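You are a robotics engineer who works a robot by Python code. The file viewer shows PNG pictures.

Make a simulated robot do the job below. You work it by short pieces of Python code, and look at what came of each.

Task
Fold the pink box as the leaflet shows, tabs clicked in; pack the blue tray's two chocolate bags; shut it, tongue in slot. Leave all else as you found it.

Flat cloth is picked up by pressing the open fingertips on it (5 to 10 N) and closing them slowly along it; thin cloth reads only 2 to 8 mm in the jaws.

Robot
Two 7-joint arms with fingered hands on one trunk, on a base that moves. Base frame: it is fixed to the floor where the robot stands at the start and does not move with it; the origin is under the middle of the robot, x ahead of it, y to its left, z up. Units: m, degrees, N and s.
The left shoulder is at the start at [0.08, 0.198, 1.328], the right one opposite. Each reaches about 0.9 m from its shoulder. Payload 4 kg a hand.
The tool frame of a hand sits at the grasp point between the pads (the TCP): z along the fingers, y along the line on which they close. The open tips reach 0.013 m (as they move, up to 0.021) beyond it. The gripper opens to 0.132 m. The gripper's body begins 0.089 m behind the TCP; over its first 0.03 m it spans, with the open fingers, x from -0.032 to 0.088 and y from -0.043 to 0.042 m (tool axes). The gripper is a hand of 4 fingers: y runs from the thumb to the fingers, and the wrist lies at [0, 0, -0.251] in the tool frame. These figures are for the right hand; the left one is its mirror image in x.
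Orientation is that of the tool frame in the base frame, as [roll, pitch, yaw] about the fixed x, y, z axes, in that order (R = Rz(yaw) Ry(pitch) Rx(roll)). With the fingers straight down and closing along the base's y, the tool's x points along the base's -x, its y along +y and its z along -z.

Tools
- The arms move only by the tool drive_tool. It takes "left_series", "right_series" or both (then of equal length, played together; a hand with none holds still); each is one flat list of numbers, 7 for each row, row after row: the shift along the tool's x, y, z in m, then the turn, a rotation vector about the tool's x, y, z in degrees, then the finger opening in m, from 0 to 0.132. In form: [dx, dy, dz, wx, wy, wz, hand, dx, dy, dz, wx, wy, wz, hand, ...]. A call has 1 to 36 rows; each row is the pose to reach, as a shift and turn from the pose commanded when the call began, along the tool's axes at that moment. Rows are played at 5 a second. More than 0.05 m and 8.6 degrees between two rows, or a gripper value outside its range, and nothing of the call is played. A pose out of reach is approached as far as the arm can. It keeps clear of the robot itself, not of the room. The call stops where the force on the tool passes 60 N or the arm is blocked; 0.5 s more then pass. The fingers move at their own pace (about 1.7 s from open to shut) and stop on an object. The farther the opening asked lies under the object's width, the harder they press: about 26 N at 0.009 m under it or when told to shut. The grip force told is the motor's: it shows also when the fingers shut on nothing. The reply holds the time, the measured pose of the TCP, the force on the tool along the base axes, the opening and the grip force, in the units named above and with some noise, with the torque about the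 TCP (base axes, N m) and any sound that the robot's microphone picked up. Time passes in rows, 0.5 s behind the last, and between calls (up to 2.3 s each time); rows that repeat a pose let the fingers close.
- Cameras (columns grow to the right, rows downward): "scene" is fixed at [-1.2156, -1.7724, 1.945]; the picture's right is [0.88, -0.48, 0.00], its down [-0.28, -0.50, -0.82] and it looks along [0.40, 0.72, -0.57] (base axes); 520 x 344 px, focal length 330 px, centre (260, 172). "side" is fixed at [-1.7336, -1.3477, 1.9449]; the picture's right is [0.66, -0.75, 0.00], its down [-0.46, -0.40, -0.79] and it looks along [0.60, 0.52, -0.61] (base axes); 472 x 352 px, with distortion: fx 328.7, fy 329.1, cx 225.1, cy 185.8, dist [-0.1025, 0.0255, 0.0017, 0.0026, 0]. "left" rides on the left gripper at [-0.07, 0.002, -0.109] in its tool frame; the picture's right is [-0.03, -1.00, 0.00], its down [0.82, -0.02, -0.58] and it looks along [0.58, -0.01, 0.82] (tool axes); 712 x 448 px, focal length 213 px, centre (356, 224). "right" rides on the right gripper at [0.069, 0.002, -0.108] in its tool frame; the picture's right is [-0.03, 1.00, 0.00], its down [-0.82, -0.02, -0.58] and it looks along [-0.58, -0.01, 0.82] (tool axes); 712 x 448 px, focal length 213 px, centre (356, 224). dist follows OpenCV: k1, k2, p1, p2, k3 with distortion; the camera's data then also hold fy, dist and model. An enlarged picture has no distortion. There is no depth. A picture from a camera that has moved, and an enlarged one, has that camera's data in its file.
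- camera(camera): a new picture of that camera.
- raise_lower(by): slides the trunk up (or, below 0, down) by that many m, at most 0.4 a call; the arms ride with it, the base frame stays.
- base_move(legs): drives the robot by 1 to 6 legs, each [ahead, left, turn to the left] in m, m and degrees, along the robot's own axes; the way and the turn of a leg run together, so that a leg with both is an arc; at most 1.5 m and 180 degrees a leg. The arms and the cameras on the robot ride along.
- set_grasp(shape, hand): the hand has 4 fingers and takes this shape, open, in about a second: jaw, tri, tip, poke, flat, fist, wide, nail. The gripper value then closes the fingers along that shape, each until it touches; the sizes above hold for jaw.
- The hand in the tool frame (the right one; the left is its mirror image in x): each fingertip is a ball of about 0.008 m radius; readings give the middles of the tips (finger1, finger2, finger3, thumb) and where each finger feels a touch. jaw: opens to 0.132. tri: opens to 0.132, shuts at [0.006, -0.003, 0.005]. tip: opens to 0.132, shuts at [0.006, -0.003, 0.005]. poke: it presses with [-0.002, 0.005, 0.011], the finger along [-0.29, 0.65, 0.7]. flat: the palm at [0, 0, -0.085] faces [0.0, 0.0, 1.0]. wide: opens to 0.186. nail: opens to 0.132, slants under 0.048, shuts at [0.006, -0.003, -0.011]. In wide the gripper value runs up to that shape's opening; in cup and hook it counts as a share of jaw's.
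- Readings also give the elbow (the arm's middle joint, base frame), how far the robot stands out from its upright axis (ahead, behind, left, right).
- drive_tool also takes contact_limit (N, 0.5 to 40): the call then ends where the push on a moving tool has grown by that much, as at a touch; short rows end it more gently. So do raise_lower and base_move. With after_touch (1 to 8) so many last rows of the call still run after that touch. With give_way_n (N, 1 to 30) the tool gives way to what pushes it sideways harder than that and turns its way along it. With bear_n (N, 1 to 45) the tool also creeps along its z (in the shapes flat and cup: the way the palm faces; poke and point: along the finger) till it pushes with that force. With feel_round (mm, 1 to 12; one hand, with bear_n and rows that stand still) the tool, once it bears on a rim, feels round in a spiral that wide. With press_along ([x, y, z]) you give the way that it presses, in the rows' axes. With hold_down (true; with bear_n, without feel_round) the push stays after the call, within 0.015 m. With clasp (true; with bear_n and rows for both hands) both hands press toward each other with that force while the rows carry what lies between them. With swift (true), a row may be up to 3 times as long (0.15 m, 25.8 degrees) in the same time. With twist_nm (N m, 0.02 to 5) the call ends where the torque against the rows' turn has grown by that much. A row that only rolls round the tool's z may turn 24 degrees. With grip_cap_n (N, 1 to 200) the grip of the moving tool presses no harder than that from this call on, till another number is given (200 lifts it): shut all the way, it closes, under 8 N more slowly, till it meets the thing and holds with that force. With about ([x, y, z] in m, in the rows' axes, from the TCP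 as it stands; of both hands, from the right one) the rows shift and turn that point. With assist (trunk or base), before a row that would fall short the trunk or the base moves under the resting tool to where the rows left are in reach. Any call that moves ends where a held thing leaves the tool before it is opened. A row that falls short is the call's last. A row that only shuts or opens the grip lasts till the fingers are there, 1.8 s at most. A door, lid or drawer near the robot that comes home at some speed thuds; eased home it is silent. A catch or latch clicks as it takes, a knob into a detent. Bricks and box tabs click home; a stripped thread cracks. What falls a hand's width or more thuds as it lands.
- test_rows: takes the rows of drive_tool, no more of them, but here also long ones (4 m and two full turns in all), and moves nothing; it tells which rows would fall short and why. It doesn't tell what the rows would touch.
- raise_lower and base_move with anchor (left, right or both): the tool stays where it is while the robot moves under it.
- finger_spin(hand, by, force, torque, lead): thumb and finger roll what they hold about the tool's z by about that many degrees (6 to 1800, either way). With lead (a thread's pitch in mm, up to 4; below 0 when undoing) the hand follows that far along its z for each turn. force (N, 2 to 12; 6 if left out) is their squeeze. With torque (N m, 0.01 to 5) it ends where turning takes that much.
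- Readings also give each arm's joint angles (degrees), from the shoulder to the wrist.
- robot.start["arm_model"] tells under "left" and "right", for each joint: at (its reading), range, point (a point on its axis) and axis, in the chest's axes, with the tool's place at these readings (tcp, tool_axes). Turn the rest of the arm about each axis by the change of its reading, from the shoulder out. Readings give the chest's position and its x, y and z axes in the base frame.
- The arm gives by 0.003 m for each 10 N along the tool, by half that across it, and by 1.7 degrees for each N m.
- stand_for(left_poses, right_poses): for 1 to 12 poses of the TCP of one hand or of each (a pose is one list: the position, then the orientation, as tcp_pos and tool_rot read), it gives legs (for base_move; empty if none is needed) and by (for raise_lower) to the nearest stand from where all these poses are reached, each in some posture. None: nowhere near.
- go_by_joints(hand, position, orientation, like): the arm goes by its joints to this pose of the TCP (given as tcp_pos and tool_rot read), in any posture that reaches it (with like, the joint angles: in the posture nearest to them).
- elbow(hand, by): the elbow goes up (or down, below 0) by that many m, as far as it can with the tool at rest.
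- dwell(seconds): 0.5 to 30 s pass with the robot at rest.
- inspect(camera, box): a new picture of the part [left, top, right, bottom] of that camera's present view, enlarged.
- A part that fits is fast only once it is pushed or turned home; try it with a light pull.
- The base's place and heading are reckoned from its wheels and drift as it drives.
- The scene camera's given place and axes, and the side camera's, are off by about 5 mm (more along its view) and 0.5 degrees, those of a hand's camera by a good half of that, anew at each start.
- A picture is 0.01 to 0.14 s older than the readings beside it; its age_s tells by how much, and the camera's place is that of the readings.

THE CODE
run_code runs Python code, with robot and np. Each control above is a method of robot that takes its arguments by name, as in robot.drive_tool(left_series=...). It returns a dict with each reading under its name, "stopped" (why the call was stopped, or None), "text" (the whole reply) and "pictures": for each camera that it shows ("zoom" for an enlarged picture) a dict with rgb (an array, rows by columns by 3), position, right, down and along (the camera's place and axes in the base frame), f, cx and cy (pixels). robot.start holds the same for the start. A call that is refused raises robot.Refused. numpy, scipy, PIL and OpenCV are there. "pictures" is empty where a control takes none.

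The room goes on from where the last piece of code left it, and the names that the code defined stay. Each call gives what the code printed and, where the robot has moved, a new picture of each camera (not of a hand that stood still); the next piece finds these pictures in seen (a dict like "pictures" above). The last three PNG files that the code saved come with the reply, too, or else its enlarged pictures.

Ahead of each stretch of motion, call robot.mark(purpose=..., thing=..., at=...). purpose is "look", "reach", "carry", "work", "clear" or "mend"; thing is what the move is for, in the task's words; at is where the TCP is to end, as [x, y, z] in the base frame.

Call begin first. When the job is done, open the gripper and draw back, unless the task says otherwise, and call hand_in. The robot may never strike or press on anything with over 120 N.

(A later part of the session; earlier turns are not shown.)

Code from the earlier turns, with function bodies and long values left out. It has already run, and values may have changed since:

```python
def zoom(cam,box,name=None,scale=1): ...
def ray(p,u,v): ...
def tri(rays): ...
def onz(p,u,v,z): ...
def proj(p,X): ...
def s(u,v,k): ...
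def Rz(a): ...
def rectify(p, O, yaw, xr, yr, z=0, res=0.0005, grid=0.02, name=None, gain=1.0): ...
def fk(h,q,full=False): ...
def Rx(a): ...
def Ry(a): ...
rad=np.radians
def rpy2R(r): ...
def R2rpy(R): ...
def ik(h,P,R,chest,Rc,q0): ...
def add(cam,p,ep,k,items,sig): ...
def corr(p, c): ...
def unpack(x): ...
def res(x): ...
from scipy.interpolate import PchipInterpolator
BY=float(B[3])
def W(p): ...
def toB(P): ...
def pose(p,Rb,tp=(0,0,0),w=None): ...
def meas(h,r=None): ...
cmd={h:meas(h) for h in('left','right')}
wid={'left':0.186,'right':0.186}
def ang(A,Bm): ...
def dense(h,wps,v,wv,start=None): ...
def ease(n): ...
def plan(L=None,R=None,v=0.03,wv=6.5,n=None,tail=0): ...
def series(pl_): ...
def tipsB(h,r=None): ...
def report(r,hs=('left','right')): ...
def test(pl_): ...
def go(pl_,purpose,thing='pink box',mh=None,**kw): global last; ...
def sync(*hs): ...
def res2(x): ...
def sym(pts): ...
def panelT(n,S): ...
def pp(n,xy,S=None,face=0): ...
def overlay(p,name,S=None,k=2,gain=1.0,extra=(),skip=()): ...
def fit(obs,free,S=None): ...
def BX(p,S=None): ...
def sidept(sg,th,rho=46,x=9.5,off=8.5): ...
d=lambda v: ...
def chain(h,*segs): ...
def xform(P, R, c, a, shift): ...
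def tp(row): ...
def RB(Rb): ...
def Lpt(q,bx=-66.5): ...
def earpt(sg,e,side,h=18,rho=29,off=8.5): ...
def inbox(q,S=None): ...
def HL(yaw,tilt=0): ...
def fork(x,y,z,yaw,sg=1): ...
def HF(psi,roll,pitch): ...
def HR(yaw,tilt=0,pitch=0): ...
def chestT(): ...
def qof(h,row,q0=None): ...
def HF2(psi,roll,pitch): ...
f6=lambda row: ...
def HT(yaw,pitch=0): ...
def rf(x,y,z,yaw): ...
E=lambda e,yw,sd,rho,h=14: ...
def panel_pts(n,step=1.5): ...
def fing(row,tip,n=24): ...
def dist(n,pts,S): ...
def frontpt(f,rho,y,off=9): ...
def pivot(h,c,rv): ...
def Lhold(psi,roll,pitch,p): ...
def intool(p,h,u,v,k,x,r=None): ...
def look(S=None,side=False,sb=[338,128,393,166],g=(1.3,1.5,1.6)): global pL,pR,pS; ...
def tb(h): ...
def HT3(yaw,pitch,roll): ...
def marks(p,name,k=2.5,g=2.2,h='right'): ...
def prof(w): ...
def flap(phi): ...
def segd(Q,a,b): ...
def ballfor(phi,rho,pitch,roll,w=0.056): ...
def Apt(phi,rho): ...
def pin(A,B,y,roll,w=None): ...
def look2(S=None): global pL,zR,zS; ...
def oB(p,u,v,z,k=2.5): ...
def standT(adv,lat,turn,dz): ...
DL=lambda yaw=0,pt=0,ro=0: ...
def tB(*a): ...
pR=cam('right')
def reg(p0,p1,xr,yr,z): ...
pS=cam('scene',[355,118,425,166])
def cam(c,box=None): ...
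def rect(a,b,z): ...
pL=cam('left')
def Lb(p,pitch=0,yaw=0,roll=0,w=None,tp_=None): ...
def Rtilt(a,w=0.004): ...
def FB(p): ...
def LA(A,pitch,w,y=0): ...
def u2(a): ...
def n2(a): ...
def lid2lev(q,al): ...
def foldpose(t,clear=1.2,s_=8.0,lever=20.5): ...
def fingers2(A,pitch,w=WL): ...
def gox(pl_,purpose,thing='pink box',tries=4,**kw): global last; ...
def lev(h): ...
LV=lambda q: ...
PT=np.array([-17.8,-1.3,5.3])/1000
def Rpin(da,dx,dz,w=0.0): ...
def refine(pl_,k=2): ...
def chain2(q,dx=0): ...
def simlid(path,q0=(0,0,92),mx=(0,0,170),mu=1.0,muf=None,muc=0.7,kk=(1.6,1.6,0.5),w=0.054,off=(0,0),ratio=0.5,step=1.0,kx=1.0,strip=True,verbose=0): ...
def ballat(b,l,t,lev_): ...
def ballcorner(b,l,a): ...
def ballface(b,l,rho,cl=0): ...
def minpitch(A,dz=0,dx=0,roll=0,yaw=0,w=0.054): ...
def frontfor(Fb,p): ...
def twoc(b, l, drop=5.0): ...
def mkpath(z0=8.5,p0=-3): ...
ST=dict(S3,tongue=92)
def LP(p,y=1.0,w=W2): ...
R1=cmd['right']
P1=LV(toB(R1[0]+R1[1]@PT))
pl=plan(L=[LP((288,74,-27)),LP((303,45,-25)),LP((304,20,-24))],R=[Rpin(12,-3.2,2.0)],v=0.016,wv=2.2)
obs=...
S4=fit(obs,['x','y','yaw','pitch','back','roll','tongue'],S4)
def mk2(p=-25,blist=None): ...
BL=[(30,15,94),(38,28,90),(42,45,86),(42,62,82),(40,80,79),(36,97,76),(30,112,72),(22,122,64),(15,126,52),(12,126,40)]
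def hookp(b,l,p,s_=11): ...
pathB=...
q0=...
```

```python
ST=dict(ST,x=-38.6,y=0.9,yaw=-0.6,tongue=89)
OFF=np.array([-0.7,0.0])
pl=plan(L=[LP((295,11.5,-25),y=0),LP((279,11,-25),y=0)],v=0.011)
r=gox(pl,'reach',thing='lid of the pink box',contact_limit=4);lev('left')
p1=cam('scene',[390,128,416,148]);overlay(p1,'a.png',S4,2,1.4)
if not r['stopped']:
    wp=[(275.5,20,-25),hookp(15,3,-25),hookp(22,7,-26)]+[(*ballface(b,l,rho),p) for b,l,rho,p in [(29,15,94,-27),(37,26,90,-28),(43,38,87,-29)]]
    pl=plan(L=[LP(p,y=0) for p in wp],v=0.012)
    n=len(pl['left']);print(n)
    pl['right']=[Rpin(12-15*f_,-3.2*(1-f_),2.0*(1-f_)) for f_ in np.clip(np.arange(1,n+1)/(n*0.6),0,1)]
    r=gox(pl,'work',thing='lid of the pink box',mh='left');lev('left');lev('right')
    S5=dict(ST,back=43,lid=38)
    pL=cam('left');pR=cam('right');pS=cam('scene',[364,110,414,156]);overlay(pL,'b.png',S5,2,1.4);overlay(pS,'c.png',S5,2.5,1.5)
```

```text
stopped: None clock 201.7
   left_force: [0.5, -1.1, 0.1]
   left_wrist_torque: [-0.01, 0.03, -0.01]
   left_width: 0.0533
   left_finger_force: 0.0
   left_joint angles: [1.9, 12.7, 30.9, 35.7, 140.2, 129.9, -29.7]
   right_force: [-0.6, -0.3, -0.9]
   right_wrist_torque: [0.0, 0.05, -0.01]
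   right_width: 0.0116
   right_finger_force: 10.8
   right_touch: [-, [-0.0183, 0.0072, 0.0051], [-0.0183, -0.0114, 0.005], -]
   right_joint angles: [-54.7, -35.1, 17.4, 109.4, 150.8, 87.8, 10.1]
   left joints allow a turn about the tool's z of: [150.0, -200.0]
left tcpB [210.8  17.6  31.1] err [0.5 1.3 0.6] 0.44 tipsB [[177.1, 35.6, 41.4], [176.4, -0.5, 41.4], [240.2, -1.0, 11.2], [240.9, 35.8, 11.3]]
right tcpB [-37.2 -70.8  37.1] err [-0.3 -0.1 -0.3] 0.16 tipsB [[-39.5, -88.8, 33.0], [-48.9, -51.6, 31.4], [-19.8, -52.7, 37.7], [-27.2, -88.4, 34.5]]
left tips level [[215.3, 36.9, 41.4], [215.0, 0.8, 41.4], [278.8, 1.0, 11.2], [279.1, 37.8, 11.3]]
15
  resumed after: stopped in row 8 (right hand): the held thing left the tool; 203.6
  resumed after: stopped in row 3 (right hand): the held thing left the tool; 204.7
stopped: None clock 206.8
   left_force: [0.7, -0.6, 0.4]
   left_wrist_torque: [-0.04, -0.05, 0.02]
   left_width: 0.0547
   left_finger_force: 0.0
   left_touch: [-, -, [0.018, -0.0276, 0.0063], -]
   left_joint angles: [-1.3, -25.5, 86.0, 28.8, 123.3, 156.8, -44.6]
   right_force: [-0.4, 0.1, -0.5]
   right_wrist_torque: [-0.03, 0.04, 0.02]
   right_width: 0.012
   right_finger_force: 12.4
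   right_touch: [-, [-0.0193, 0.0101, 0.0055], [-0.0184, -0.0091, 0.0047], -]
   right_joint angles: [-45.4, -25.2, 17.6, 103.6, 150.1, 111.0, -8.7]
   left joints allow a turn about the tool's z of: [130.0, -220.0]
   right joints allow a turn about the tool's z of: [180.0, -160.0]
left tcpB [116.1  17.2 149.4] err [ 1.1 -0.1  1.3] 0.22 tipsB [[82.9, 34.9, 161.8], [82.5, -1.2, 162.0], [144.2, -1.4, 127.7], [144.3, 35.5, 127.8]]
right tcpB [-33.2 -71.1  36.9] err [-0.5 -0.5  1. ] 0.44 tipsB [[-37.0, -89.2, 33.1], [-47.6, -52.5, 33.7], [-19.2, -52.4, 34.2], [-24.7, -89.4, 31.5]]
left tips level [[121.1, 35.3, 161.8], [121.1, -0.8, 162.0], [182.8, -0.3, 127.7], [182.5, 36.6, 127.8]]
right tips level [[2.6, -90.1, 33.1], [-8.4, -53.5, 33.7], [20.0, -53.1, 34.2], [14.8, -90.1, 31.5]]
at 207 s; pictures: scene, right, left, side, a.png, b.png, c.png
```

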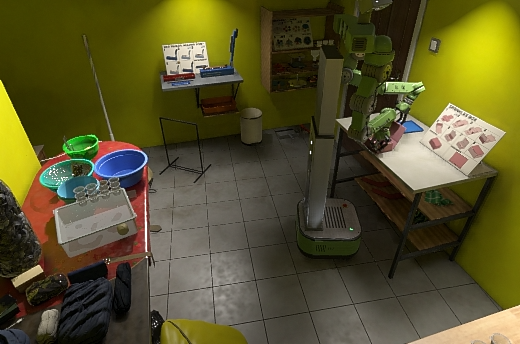

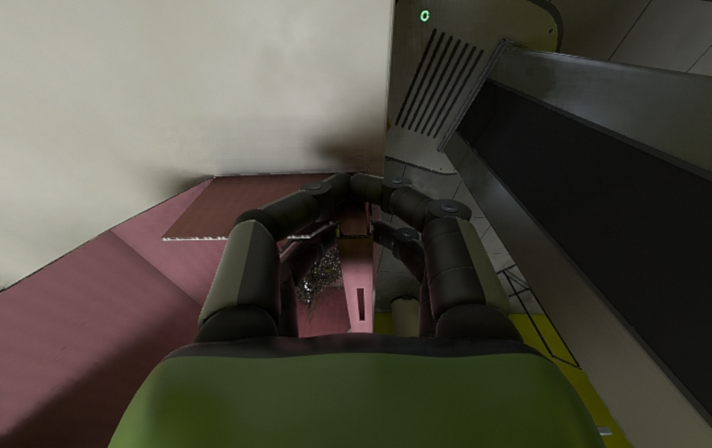

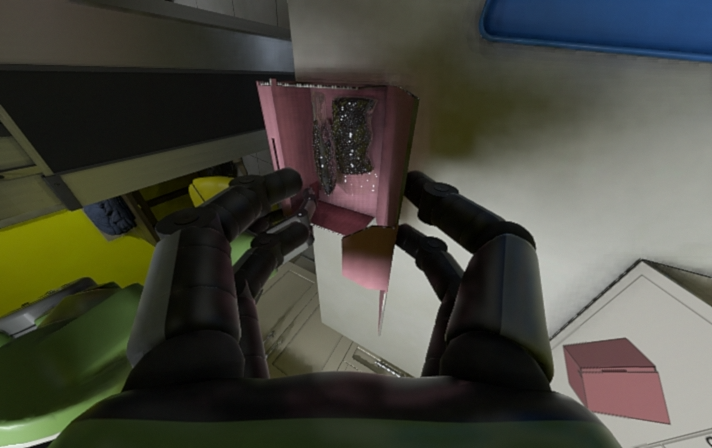

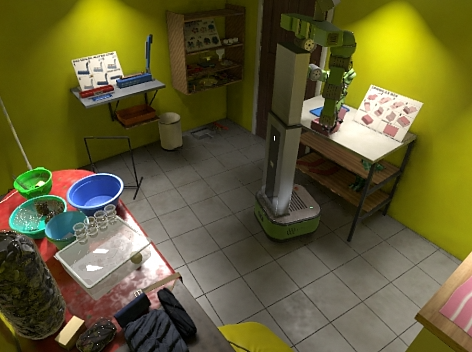

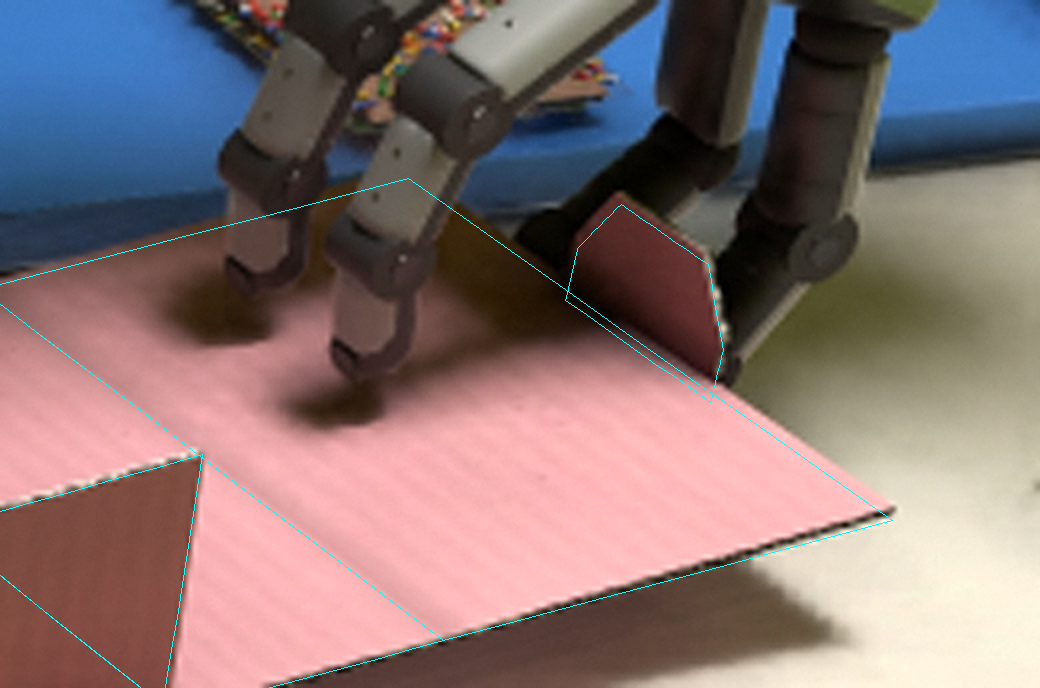

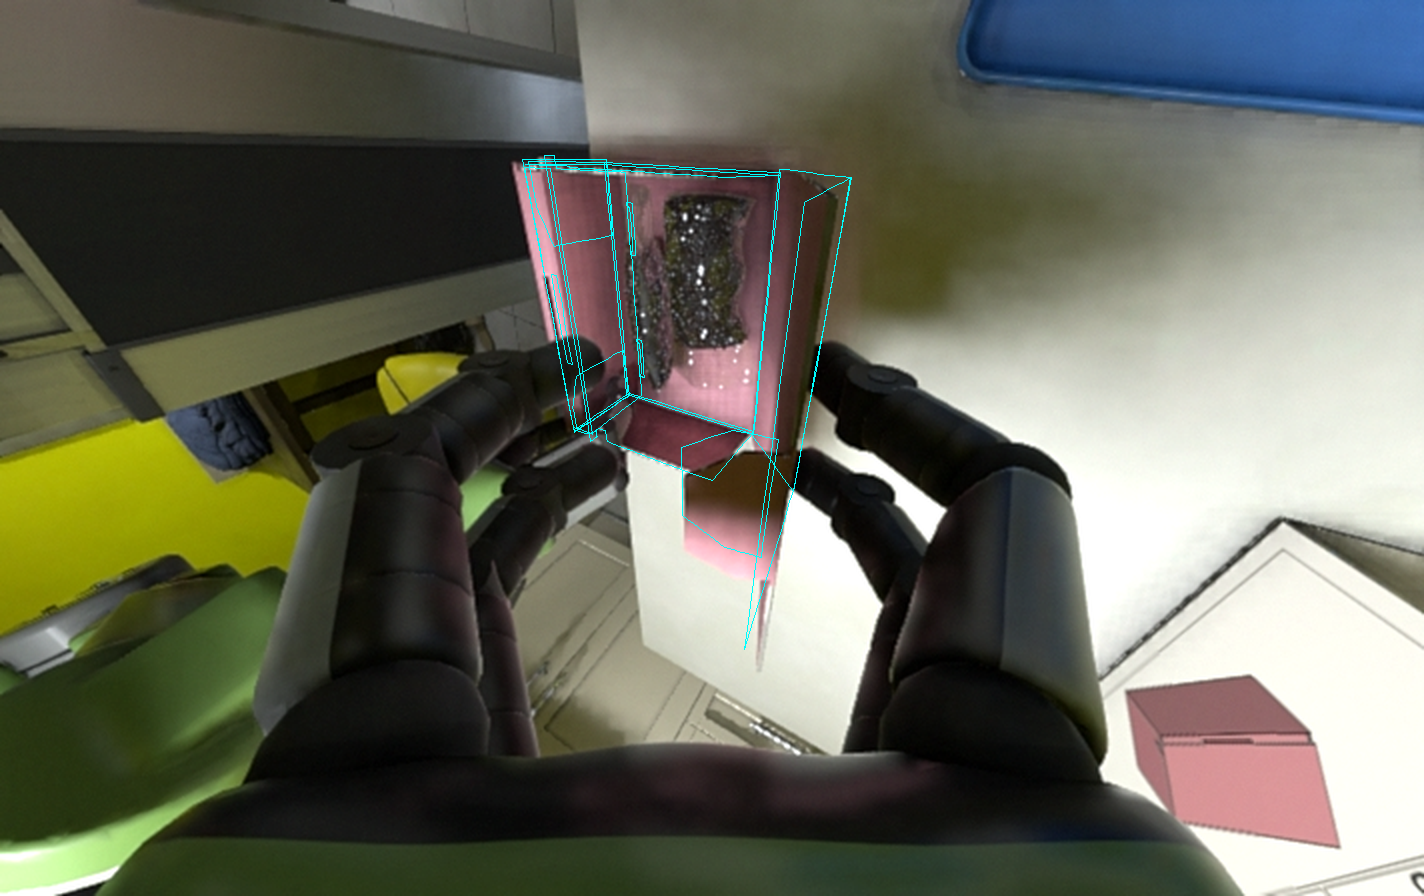

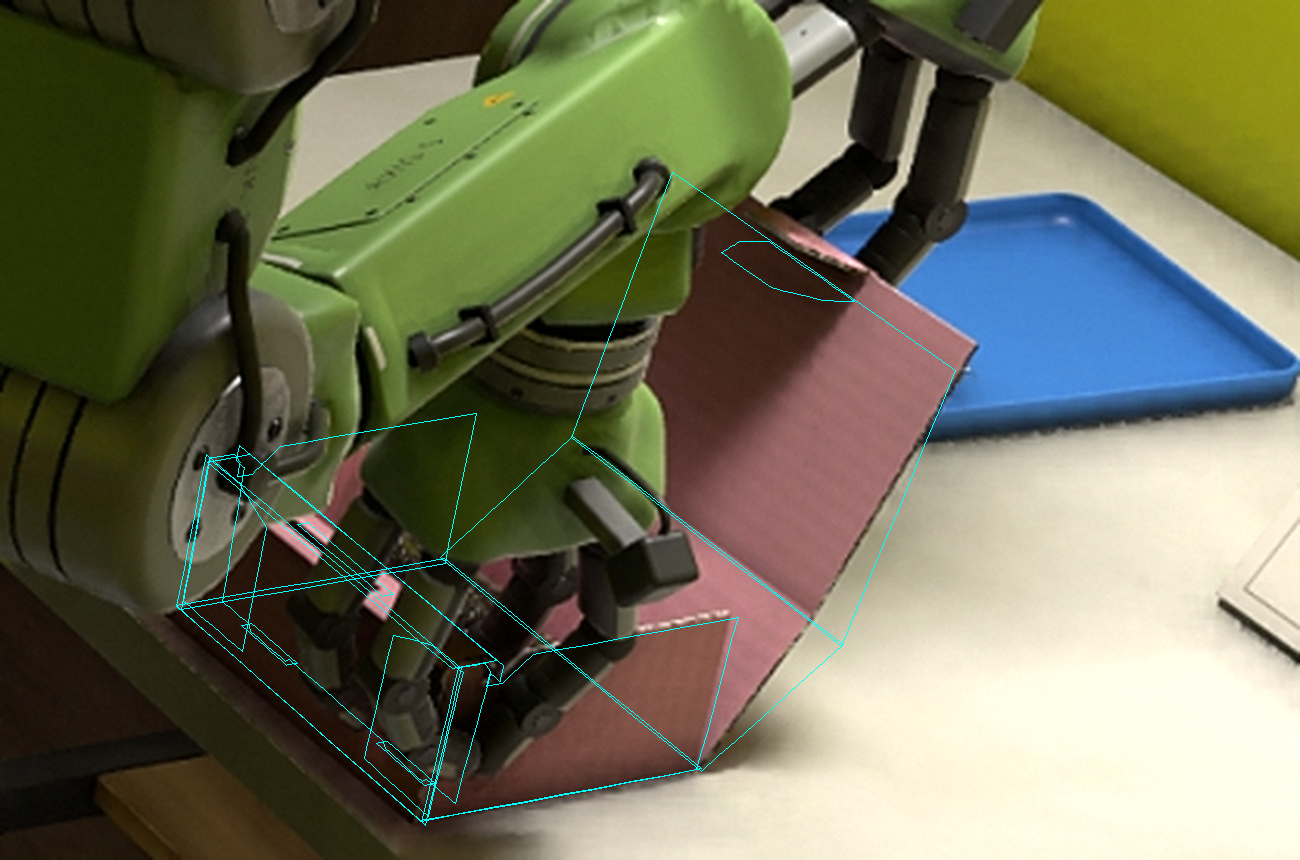

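```python
obs=[(pL,2,'lid',(283.2,-80),759,672),(pL,2,'tongue',(311.5,14.3),684,470,1),(pL,2,'tongue',(311.5,-14.3),685,548,1),(pL,2,'front',(-63,80),514,162,1),(pL,2,'lid',(176.5,80),824,175),
(pS,2.5,'lid',(283.2,-80),974,344),(pS,2.5,'lid',(176.5,-80),809,615),(pS,2.5,'base',(113,-80),696,765),(pS,2.5,'sideR',(112.5,-140.8),728,612),(pR,1,'lid',(176.5,-80),110,230),(pR,1,'base',(113,-80),213,176)]
S5=fit(obs,['x','y','yaw','pitch','back','lid','tongue'],dict(S5,back=55,lid=15))
A=inbox(tipsB('left')[2],S5);R_,t_=panelT('lid',S5);print('ball in lid frame',(tipsB('left')[2]-t_)@R_)
overlay(pL,'b.png',S5,2,1.4);overlay(pS,'c.png',S5,2.5,1.5);overlay(pR,'a.png',S5,2,1.6)
```

```text
{'x': -39.2, 'y': 3.4, 'yaw': -0.5, 'pitch': -1.3, 'back': 54.5, 'lid': 14.7, 'tongue': 91.8} res px [-1.6 -0.6  0.5  1.4  0.4 -1.   0.5 -4.3 -4.9 -3.4  0.6  0.2  3.3  1.1
  1.3 -1.6  0.9 -1.4 -0.9 -4.9  0.5  1.2]
ball in lid frame [257.8066  -3.2148  -9.1766]
at 207 s; pictures: b.png, c.png, a.png
```

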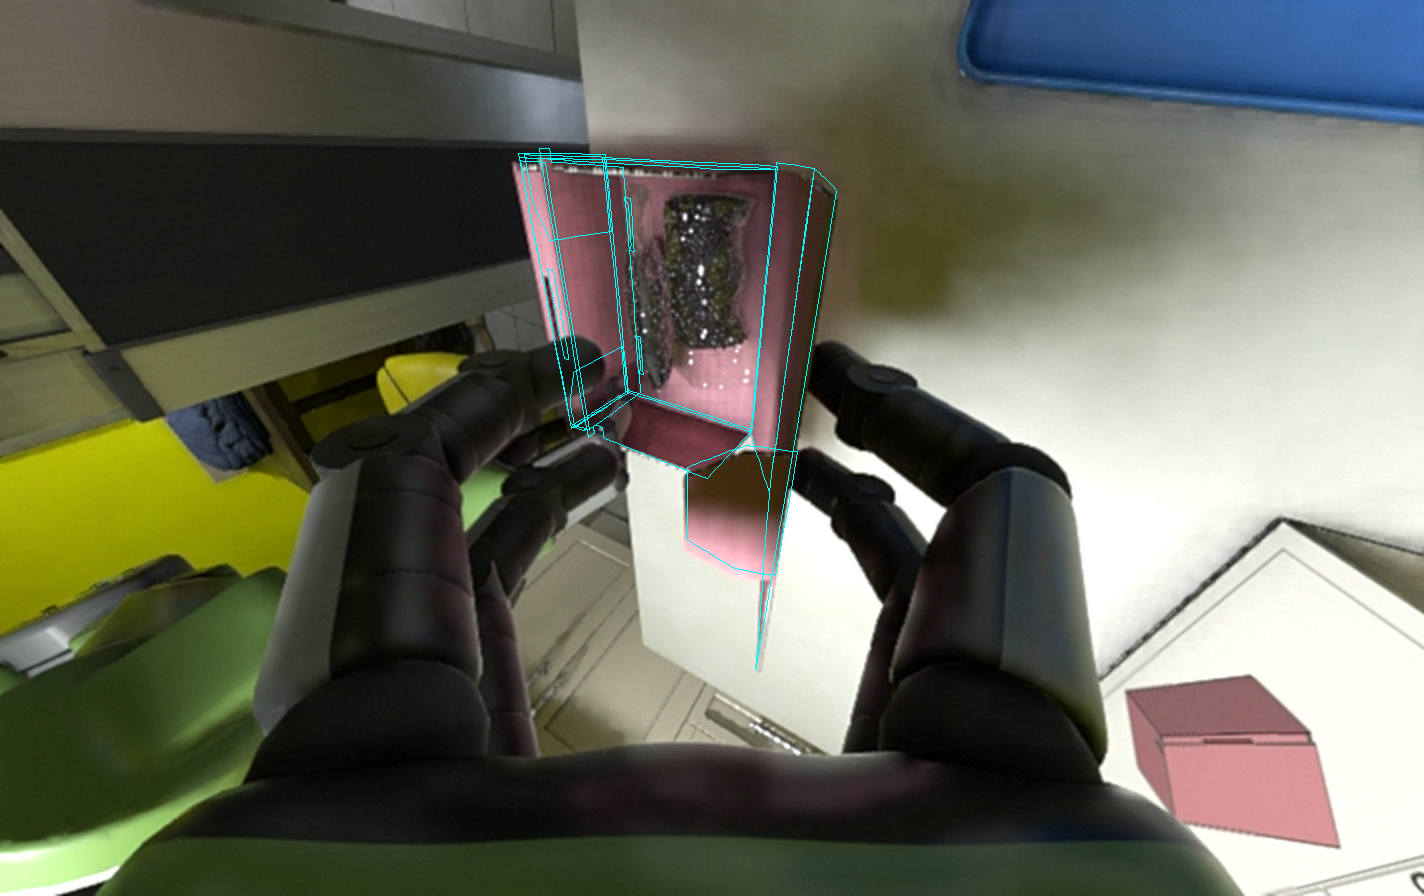

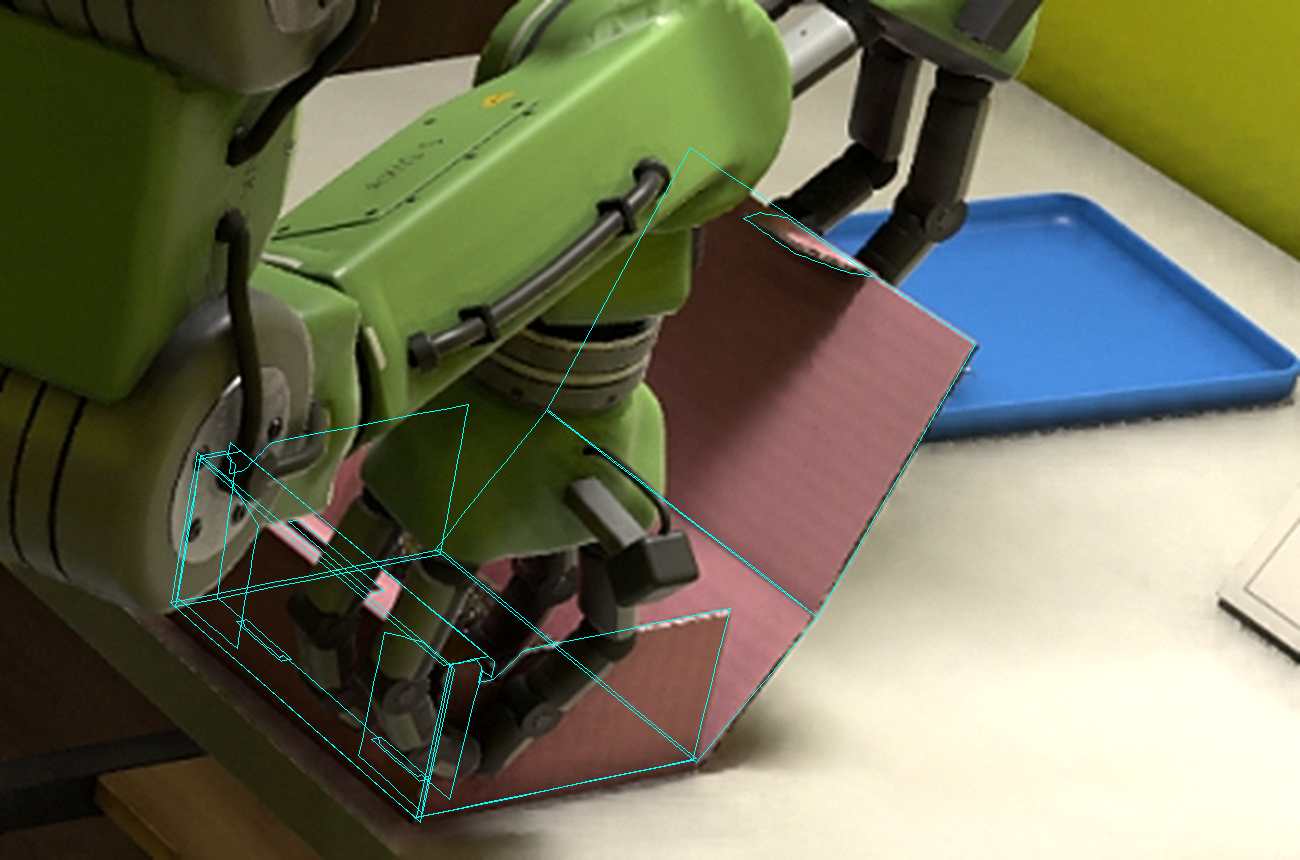

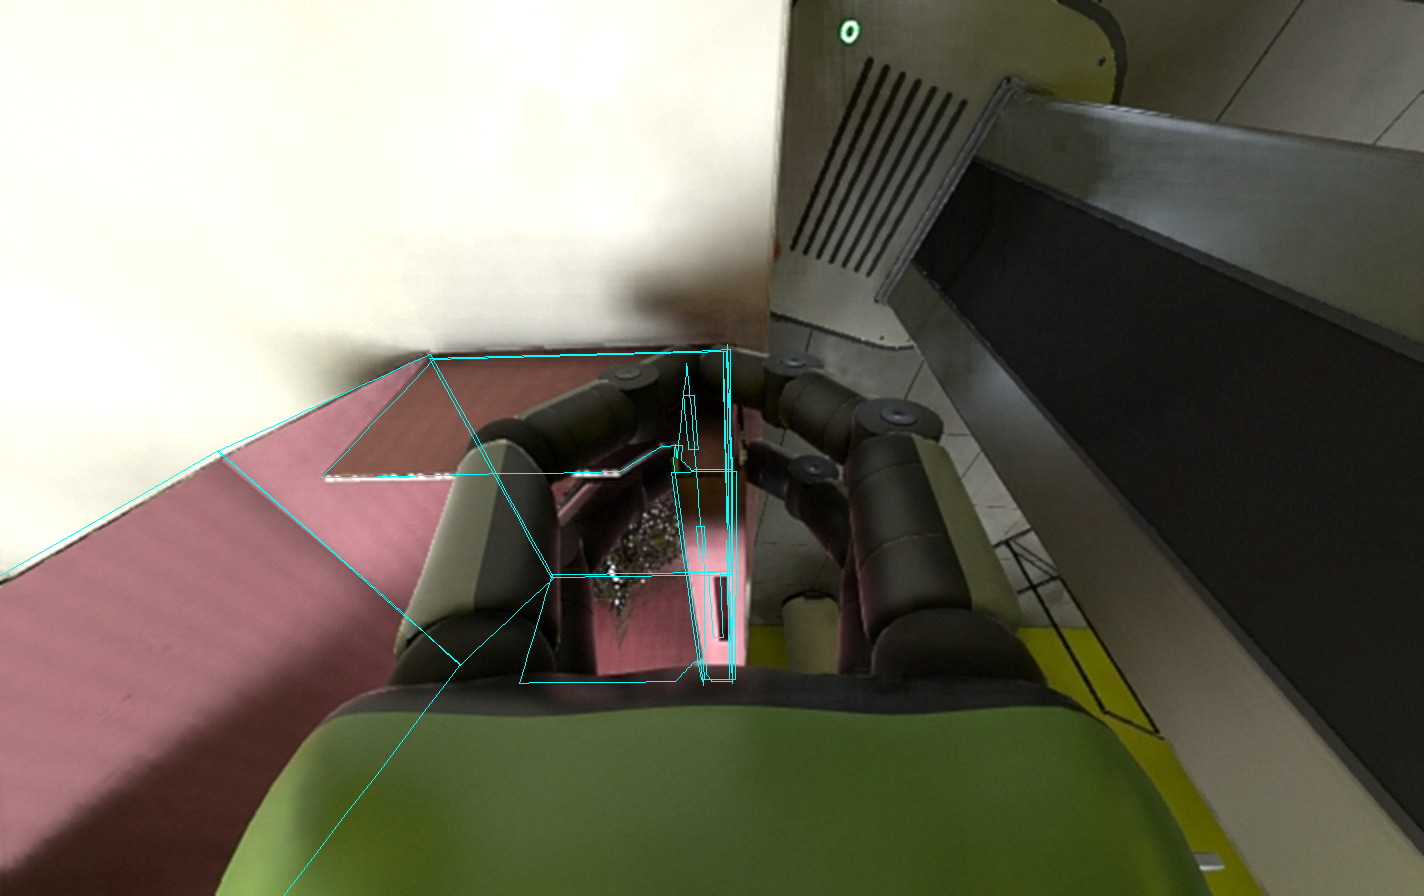

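```python
ST=dict(ST,x=-39.2,y=2.0,yaw=-0.5)
W3=0.08
print(lev('left')[2],ballface(55.8,14.7,81))
OFF=np.array([-0.5,0.0])
wp=[(*ballface(b,l,rho),p) for b,l,rho,p in [(58,22,82,-27),(61,33,82,-24),(63,45,82,-21),(64,55,82,-18)]]
print(np.round(wp,1))
ws=[0.062,0.072,W3,W3]
pl=plan(L=[LP(p,y=0,w=w_) for p,w_ in zip(wp,ws)],v=0.011)
print(len(pl['left']),[round(r_[2],3) for r_ in pl['left']])
q0=None
for row in pl['left']:
    q0,e=qof('left',row,q0);print(np.round(q0),round(e,1))
```

```text
left tips level [[121.8, 34.0, 161.8], [121.7, -2.1, 162.0], [183.4, -1.8, 127.7], [183.2, 35.1, 127.8]]
[183.4  -1.8 127.7] [184.4501 124.5359]
[[170.  131.7 -27. ]
 [147.3 136.7 -24. ]
 [125.3 136.2 -21. ]
 [109.2 132.  -18. ]]
10 [0.056, 0.06, 0.064, 0.068, 0.072, 0.075, 0.078, 0.08, 0.08, 0.08]
[ -2. -27.  87.  30. 123. 157. -44.] 0.0
[ -2. -31.  89.  33. 123. 157. -43.] 0.0
[ -3. -36.  90.  37. 124. 156. -42.] 0.0
[ -4. -40.  91.  42. 124. 156. -41.] 0.0
[ -5. -44.  92.  46. 124. 155. -39.] 0.0
[ -6. -48.  91.  51. 125. 154. -37.] 0.0
[ -8. -51.  90.  57. 126. 153. -35.] 0.0
[ -9. -54.  88.  62. 127. 151. -32.] 0.0
[-10. -56.  86.  67. 129. 149. -29.] 0.0
[-11. -57.  84.  70. 130. 148. -27.] 0.0
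at 207 s; pictures: none, as the robot has not moved
```

```python
def ballcmd(w=None):
    w=wid['left'] if w is None else w
    P,R=cmd['left'];A=LV(toB(P+R@np.array([18,-(w*500+8),5.2])/1000))
    ey=Rz(BY+rad(ST['yaw'])).T@R[:,1];return np.array([A[0]-OFF[0],A[2]-OFF[1],np.degrees(np.arctan2(-ey[2],-ey[0])),A[1]])
def lrows(wps,v=11,wv=4,ws=None,y=0,n=None):
    s0=ballcmd();X=np.array([s0]+[list(p[:3])+[y] for p in wps],float)
    T=np.r_[0,np.cumsum([max(np.hypot(*(b-a)[:2])/v,abs(b[2]-a[2])/wv,1e-3) for a,b in zip(X,X[1:])])]
    n=n or int(np.ceil(T[-1]+(1.4 if T[-1]>3.5 else 0)));f_=PchipInterpolator(T,X)
    ws=list(ws or [wid['left']]);ws+=[ws[-1]]*n
    return [LP(f_(t)[:3],y=f_(t)[3],w=w_) for t,w_ in zip(np.clip(ease(n)*T[-1],0,T[-1]),ws)]
print(ballcmd())
wp=[(*(ballface(b,l,rho)+[0,1.5]),p) for b,l,rho,p in [(58,22,82,-27),(61,33,82,-24),(63,45,82,-21),(64,55,82,-18)]]
rows=lrows(wp,ws=np.round(np.linspace(0.054,0.08,8)[1:],4).tolist(),y=0)
r=gox({'left':rows},'work',thing='lid of the pink box');lev('left')
S6=dict(ST,back=68,lid=48,tongue=90,pitch=-1)
pL=cam('left');pR=cam('right');pS=cam('scene',[358,110,408,156]);overlay(pL,'a.png',S6,2,1.4);overlay(pR,'b.png',S6,2,1.6);overlay(pS,'c.png',S6,2.5,1.5)
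```

```text
[182.5962 126.5388 -29.      -1.4115]
  resumed after: stopped in row 3 (right hand): the held thing left the tool; 208.3
stopped: None clock 210.5
   left_force: [1.0, 0.1, 1.5]
   left_wrist_torque: [-0.02, 0.0, 0.02]
   left_width: 0.0806
   left_finger_force: 0.0
   left_touch: [-, -, [0.0183, -0.0421, 0.0082], [-0.0183, -0.0416, 0.0086]]
   left_joint angles: [-11.3, -57.5, 84.4, 70.6, 129.6, 148.0, -27.0]
   right_force: [-0.6, 1.3, -0.5]
   right_wrist_torque: [-0.01, 0.01, -0.01]
   right_width: 0.0127
   right_finger_force: 13.7
   right_touch: [-, [-0.0184, 0.0097, 0.0055], [-0.0176, -0.0095, 0.0049], -]
   right_joint angles: [-45.4, -25.2, 17.6, 103.5, 150.1, 111.0, -8.8]
   left joints allow a turn about the tool's z of: [150.0, -210.0]
left tcpB [ 25.1  19.4 153.2] err [-0.5 -0.1 -0.1] 0.2 tipsB [[-21.9, 37.1, 163.2], [-22.7, 1.6, 163.2], [70.1, 0.5, 133.8], [69.4, 37.8, 133.1]]
right tcpB [-33.4 -70.5  36.5] err [-0.6  0.2  0.6] 0.44 tipsB [[-35.9, -88.1, 34.4], [-47.7, -51.8, 33.3], [-19.3, -51.7, 33.8], [-24.4, -88.3, 31.2]]
left tips level [[17.0, 35.2, 163.2], [16.5, -0.3, 163.2], [109.3, -0.5, 133.8], [108.3, 36.8, 133.1]]
at 211 s; pictures: scene, left, side, a.png, b.png, c.png
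```

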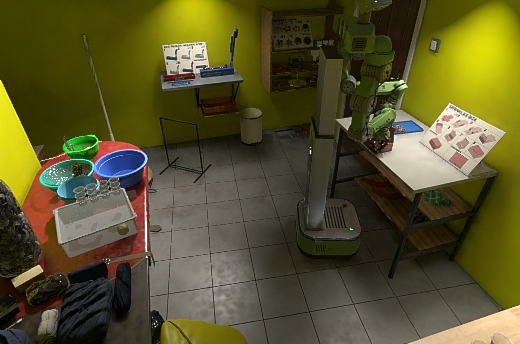

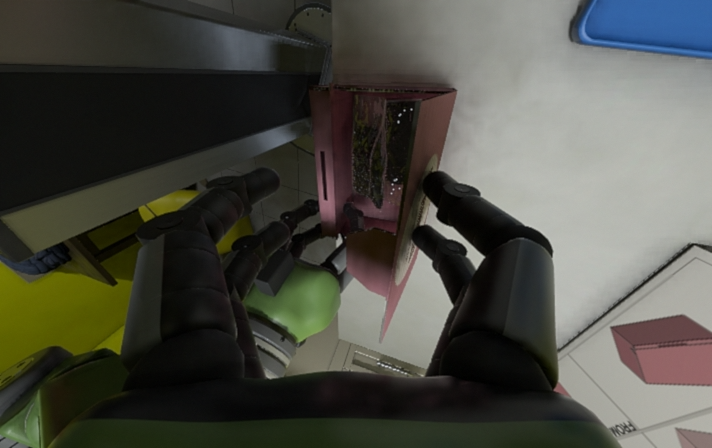

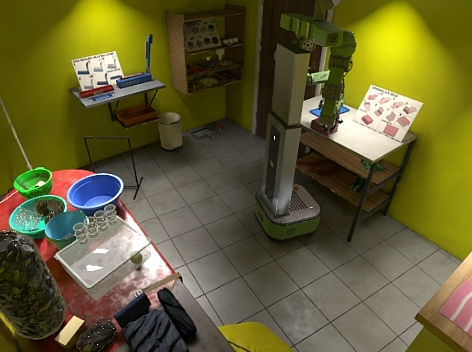

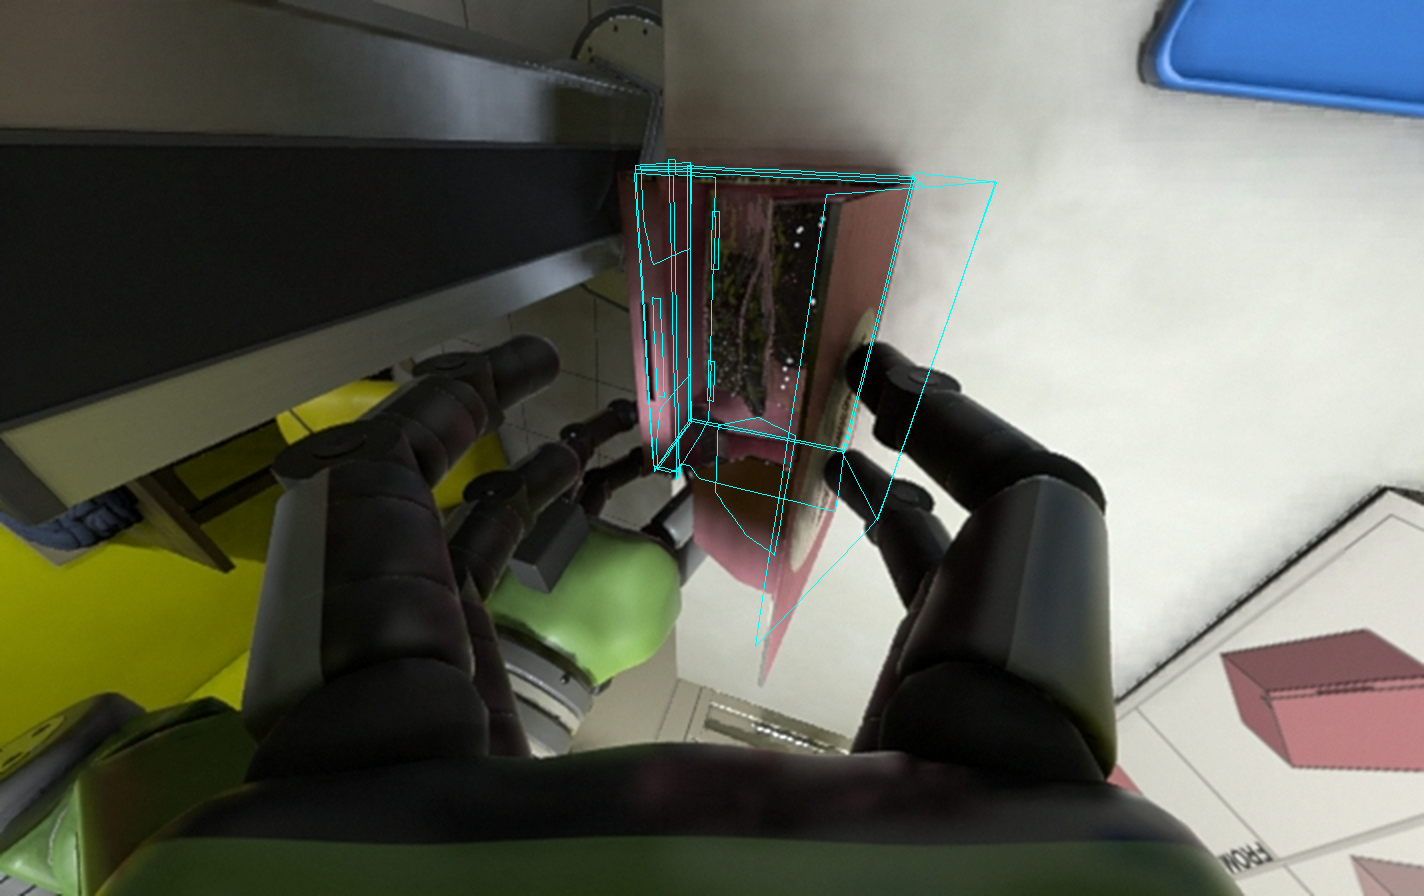

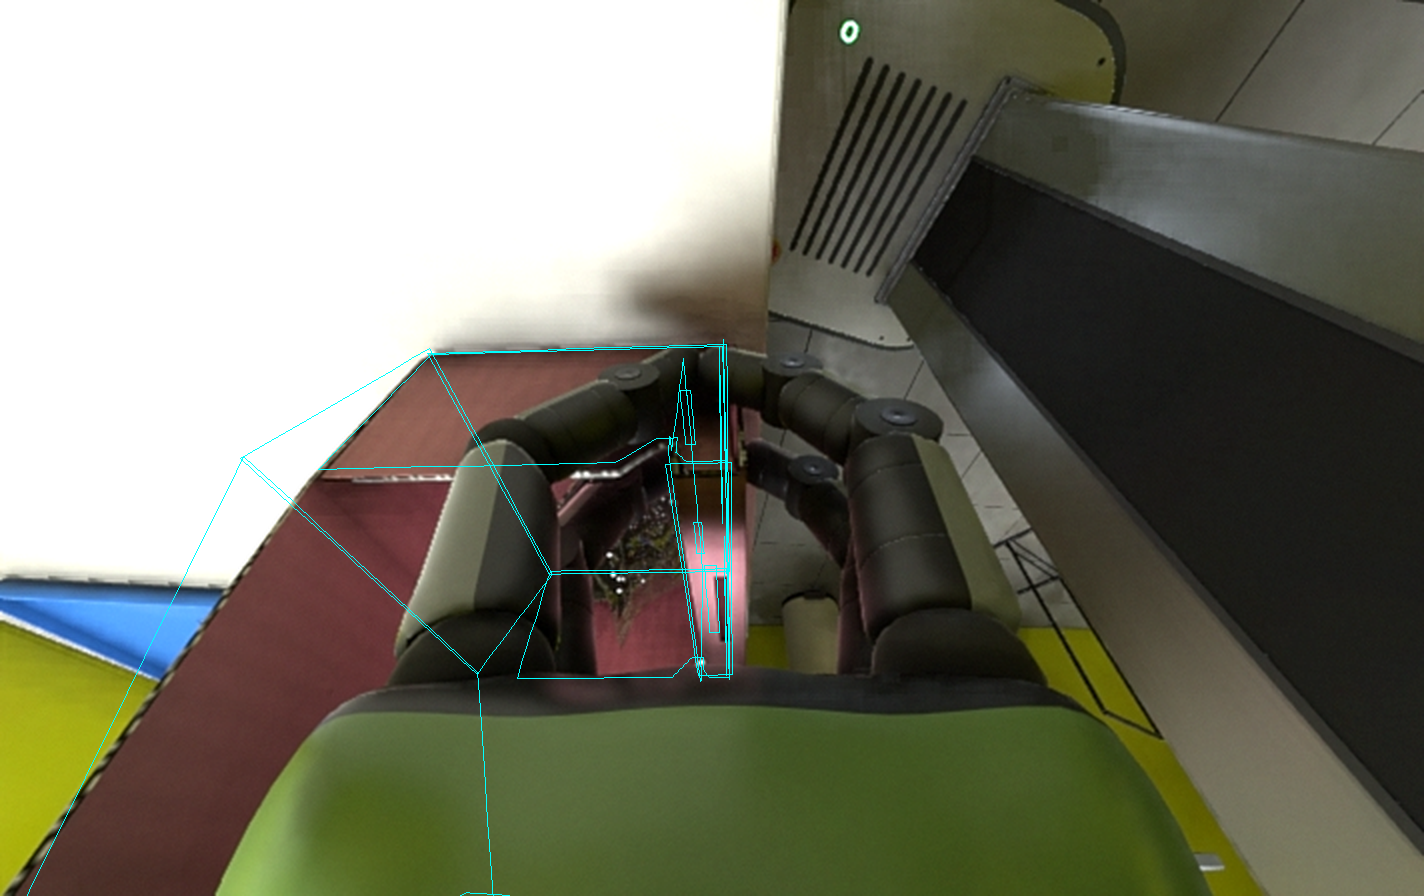

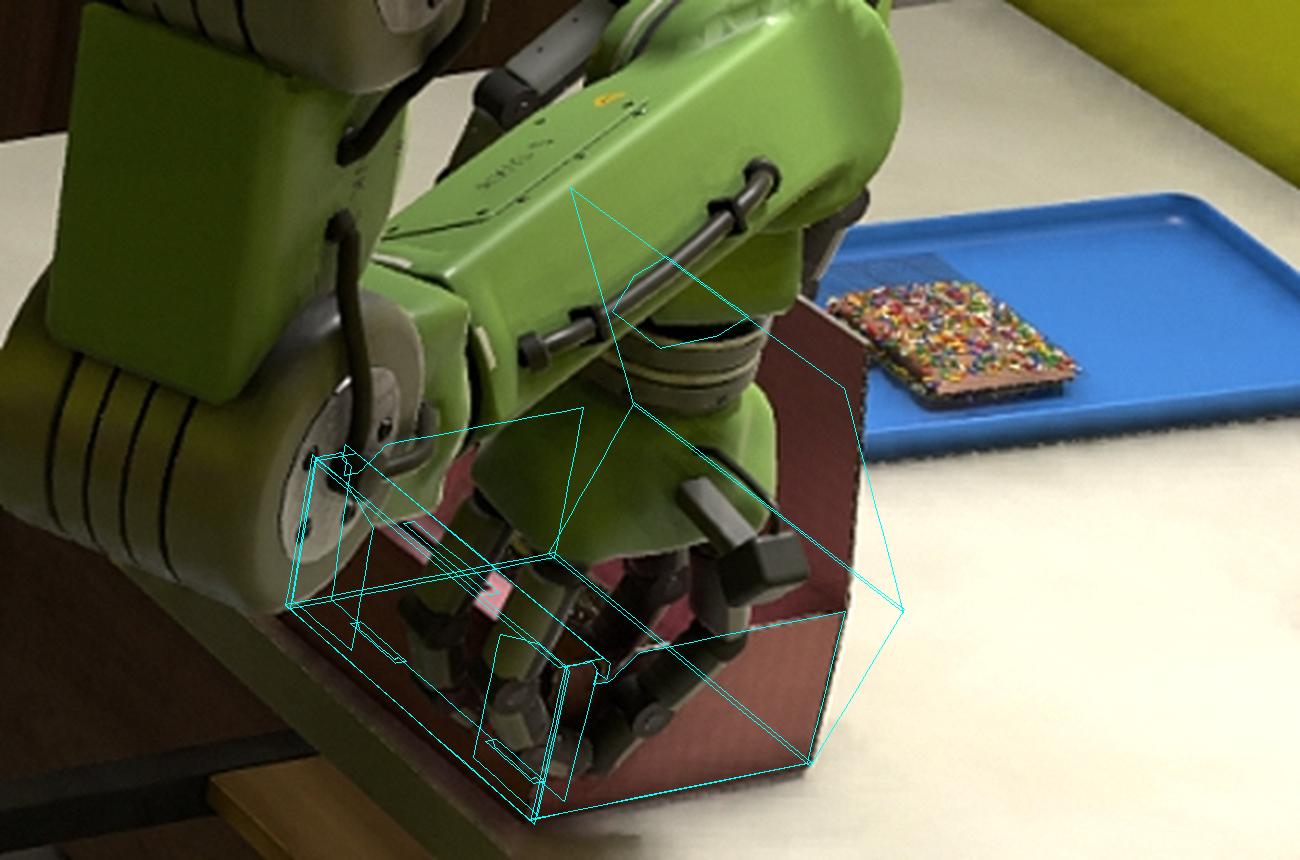

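```python
obs=[(pL,2,'lid',(283.2,-80),761,686,0.5),(pL,2,'lid',(283.2,80),836,201,0.5),(pL,2,'tongue',(311.5,14.3),694,476,1),(pL,2,'tongue',(311.5,-14.3),694,549,1),(pL,2,'front',(-63,80),619,173,1),(pL,2,'lid',(176.5,80),912,179,1),
(pL,2,'strip',(-70.5,26.7),646,303,1),(pL,2,'strip',(-70.5,-26.7),651,400,1),
(pS,2.5,'lid',(283.2,-80),864,344,0.5),(pS,2.5,'base',(113,-80),808,767),(pS,2.5,'sideR',(112.5,-140.8),845,611)]
S6=fit(obs,['x','y','yaw','pitch','back','lid','tongue'],dict(S6,back=88,lid=12))
R_,t_=panelT('lid',S6);print('ball in lid frame',(tipsB('left')[2]-t_)@R_)
overlay(pL,'a.png',S6,2,1.4);overlay(pS,'c.png',S6,2.5,1.5)
z=cam('left',[290,70,480,360]);overlay(z,'b.png',S6,2,1.8)
```

```text
{'x': -42.8, 'y': -0.1, 'yaw': 0.7, 'pitch': -0.9, 'back': 90.6, 'lid': 7.5, 'tongue': 88.4} res px [ 1.   0.9  0.4  1.1 -2.1 -0.8 -1.1 -1.3 -0.1 -1.3  0.  -0.8  0.3 -0.1
  1.7  0.4  2.9  1.1  0.1 -0.8 -1.8  0.6]
ball in lid frame [245.1739  -0.8767 -13.7233]
at 211 s; pictures: a.png, c.png, b.png
```

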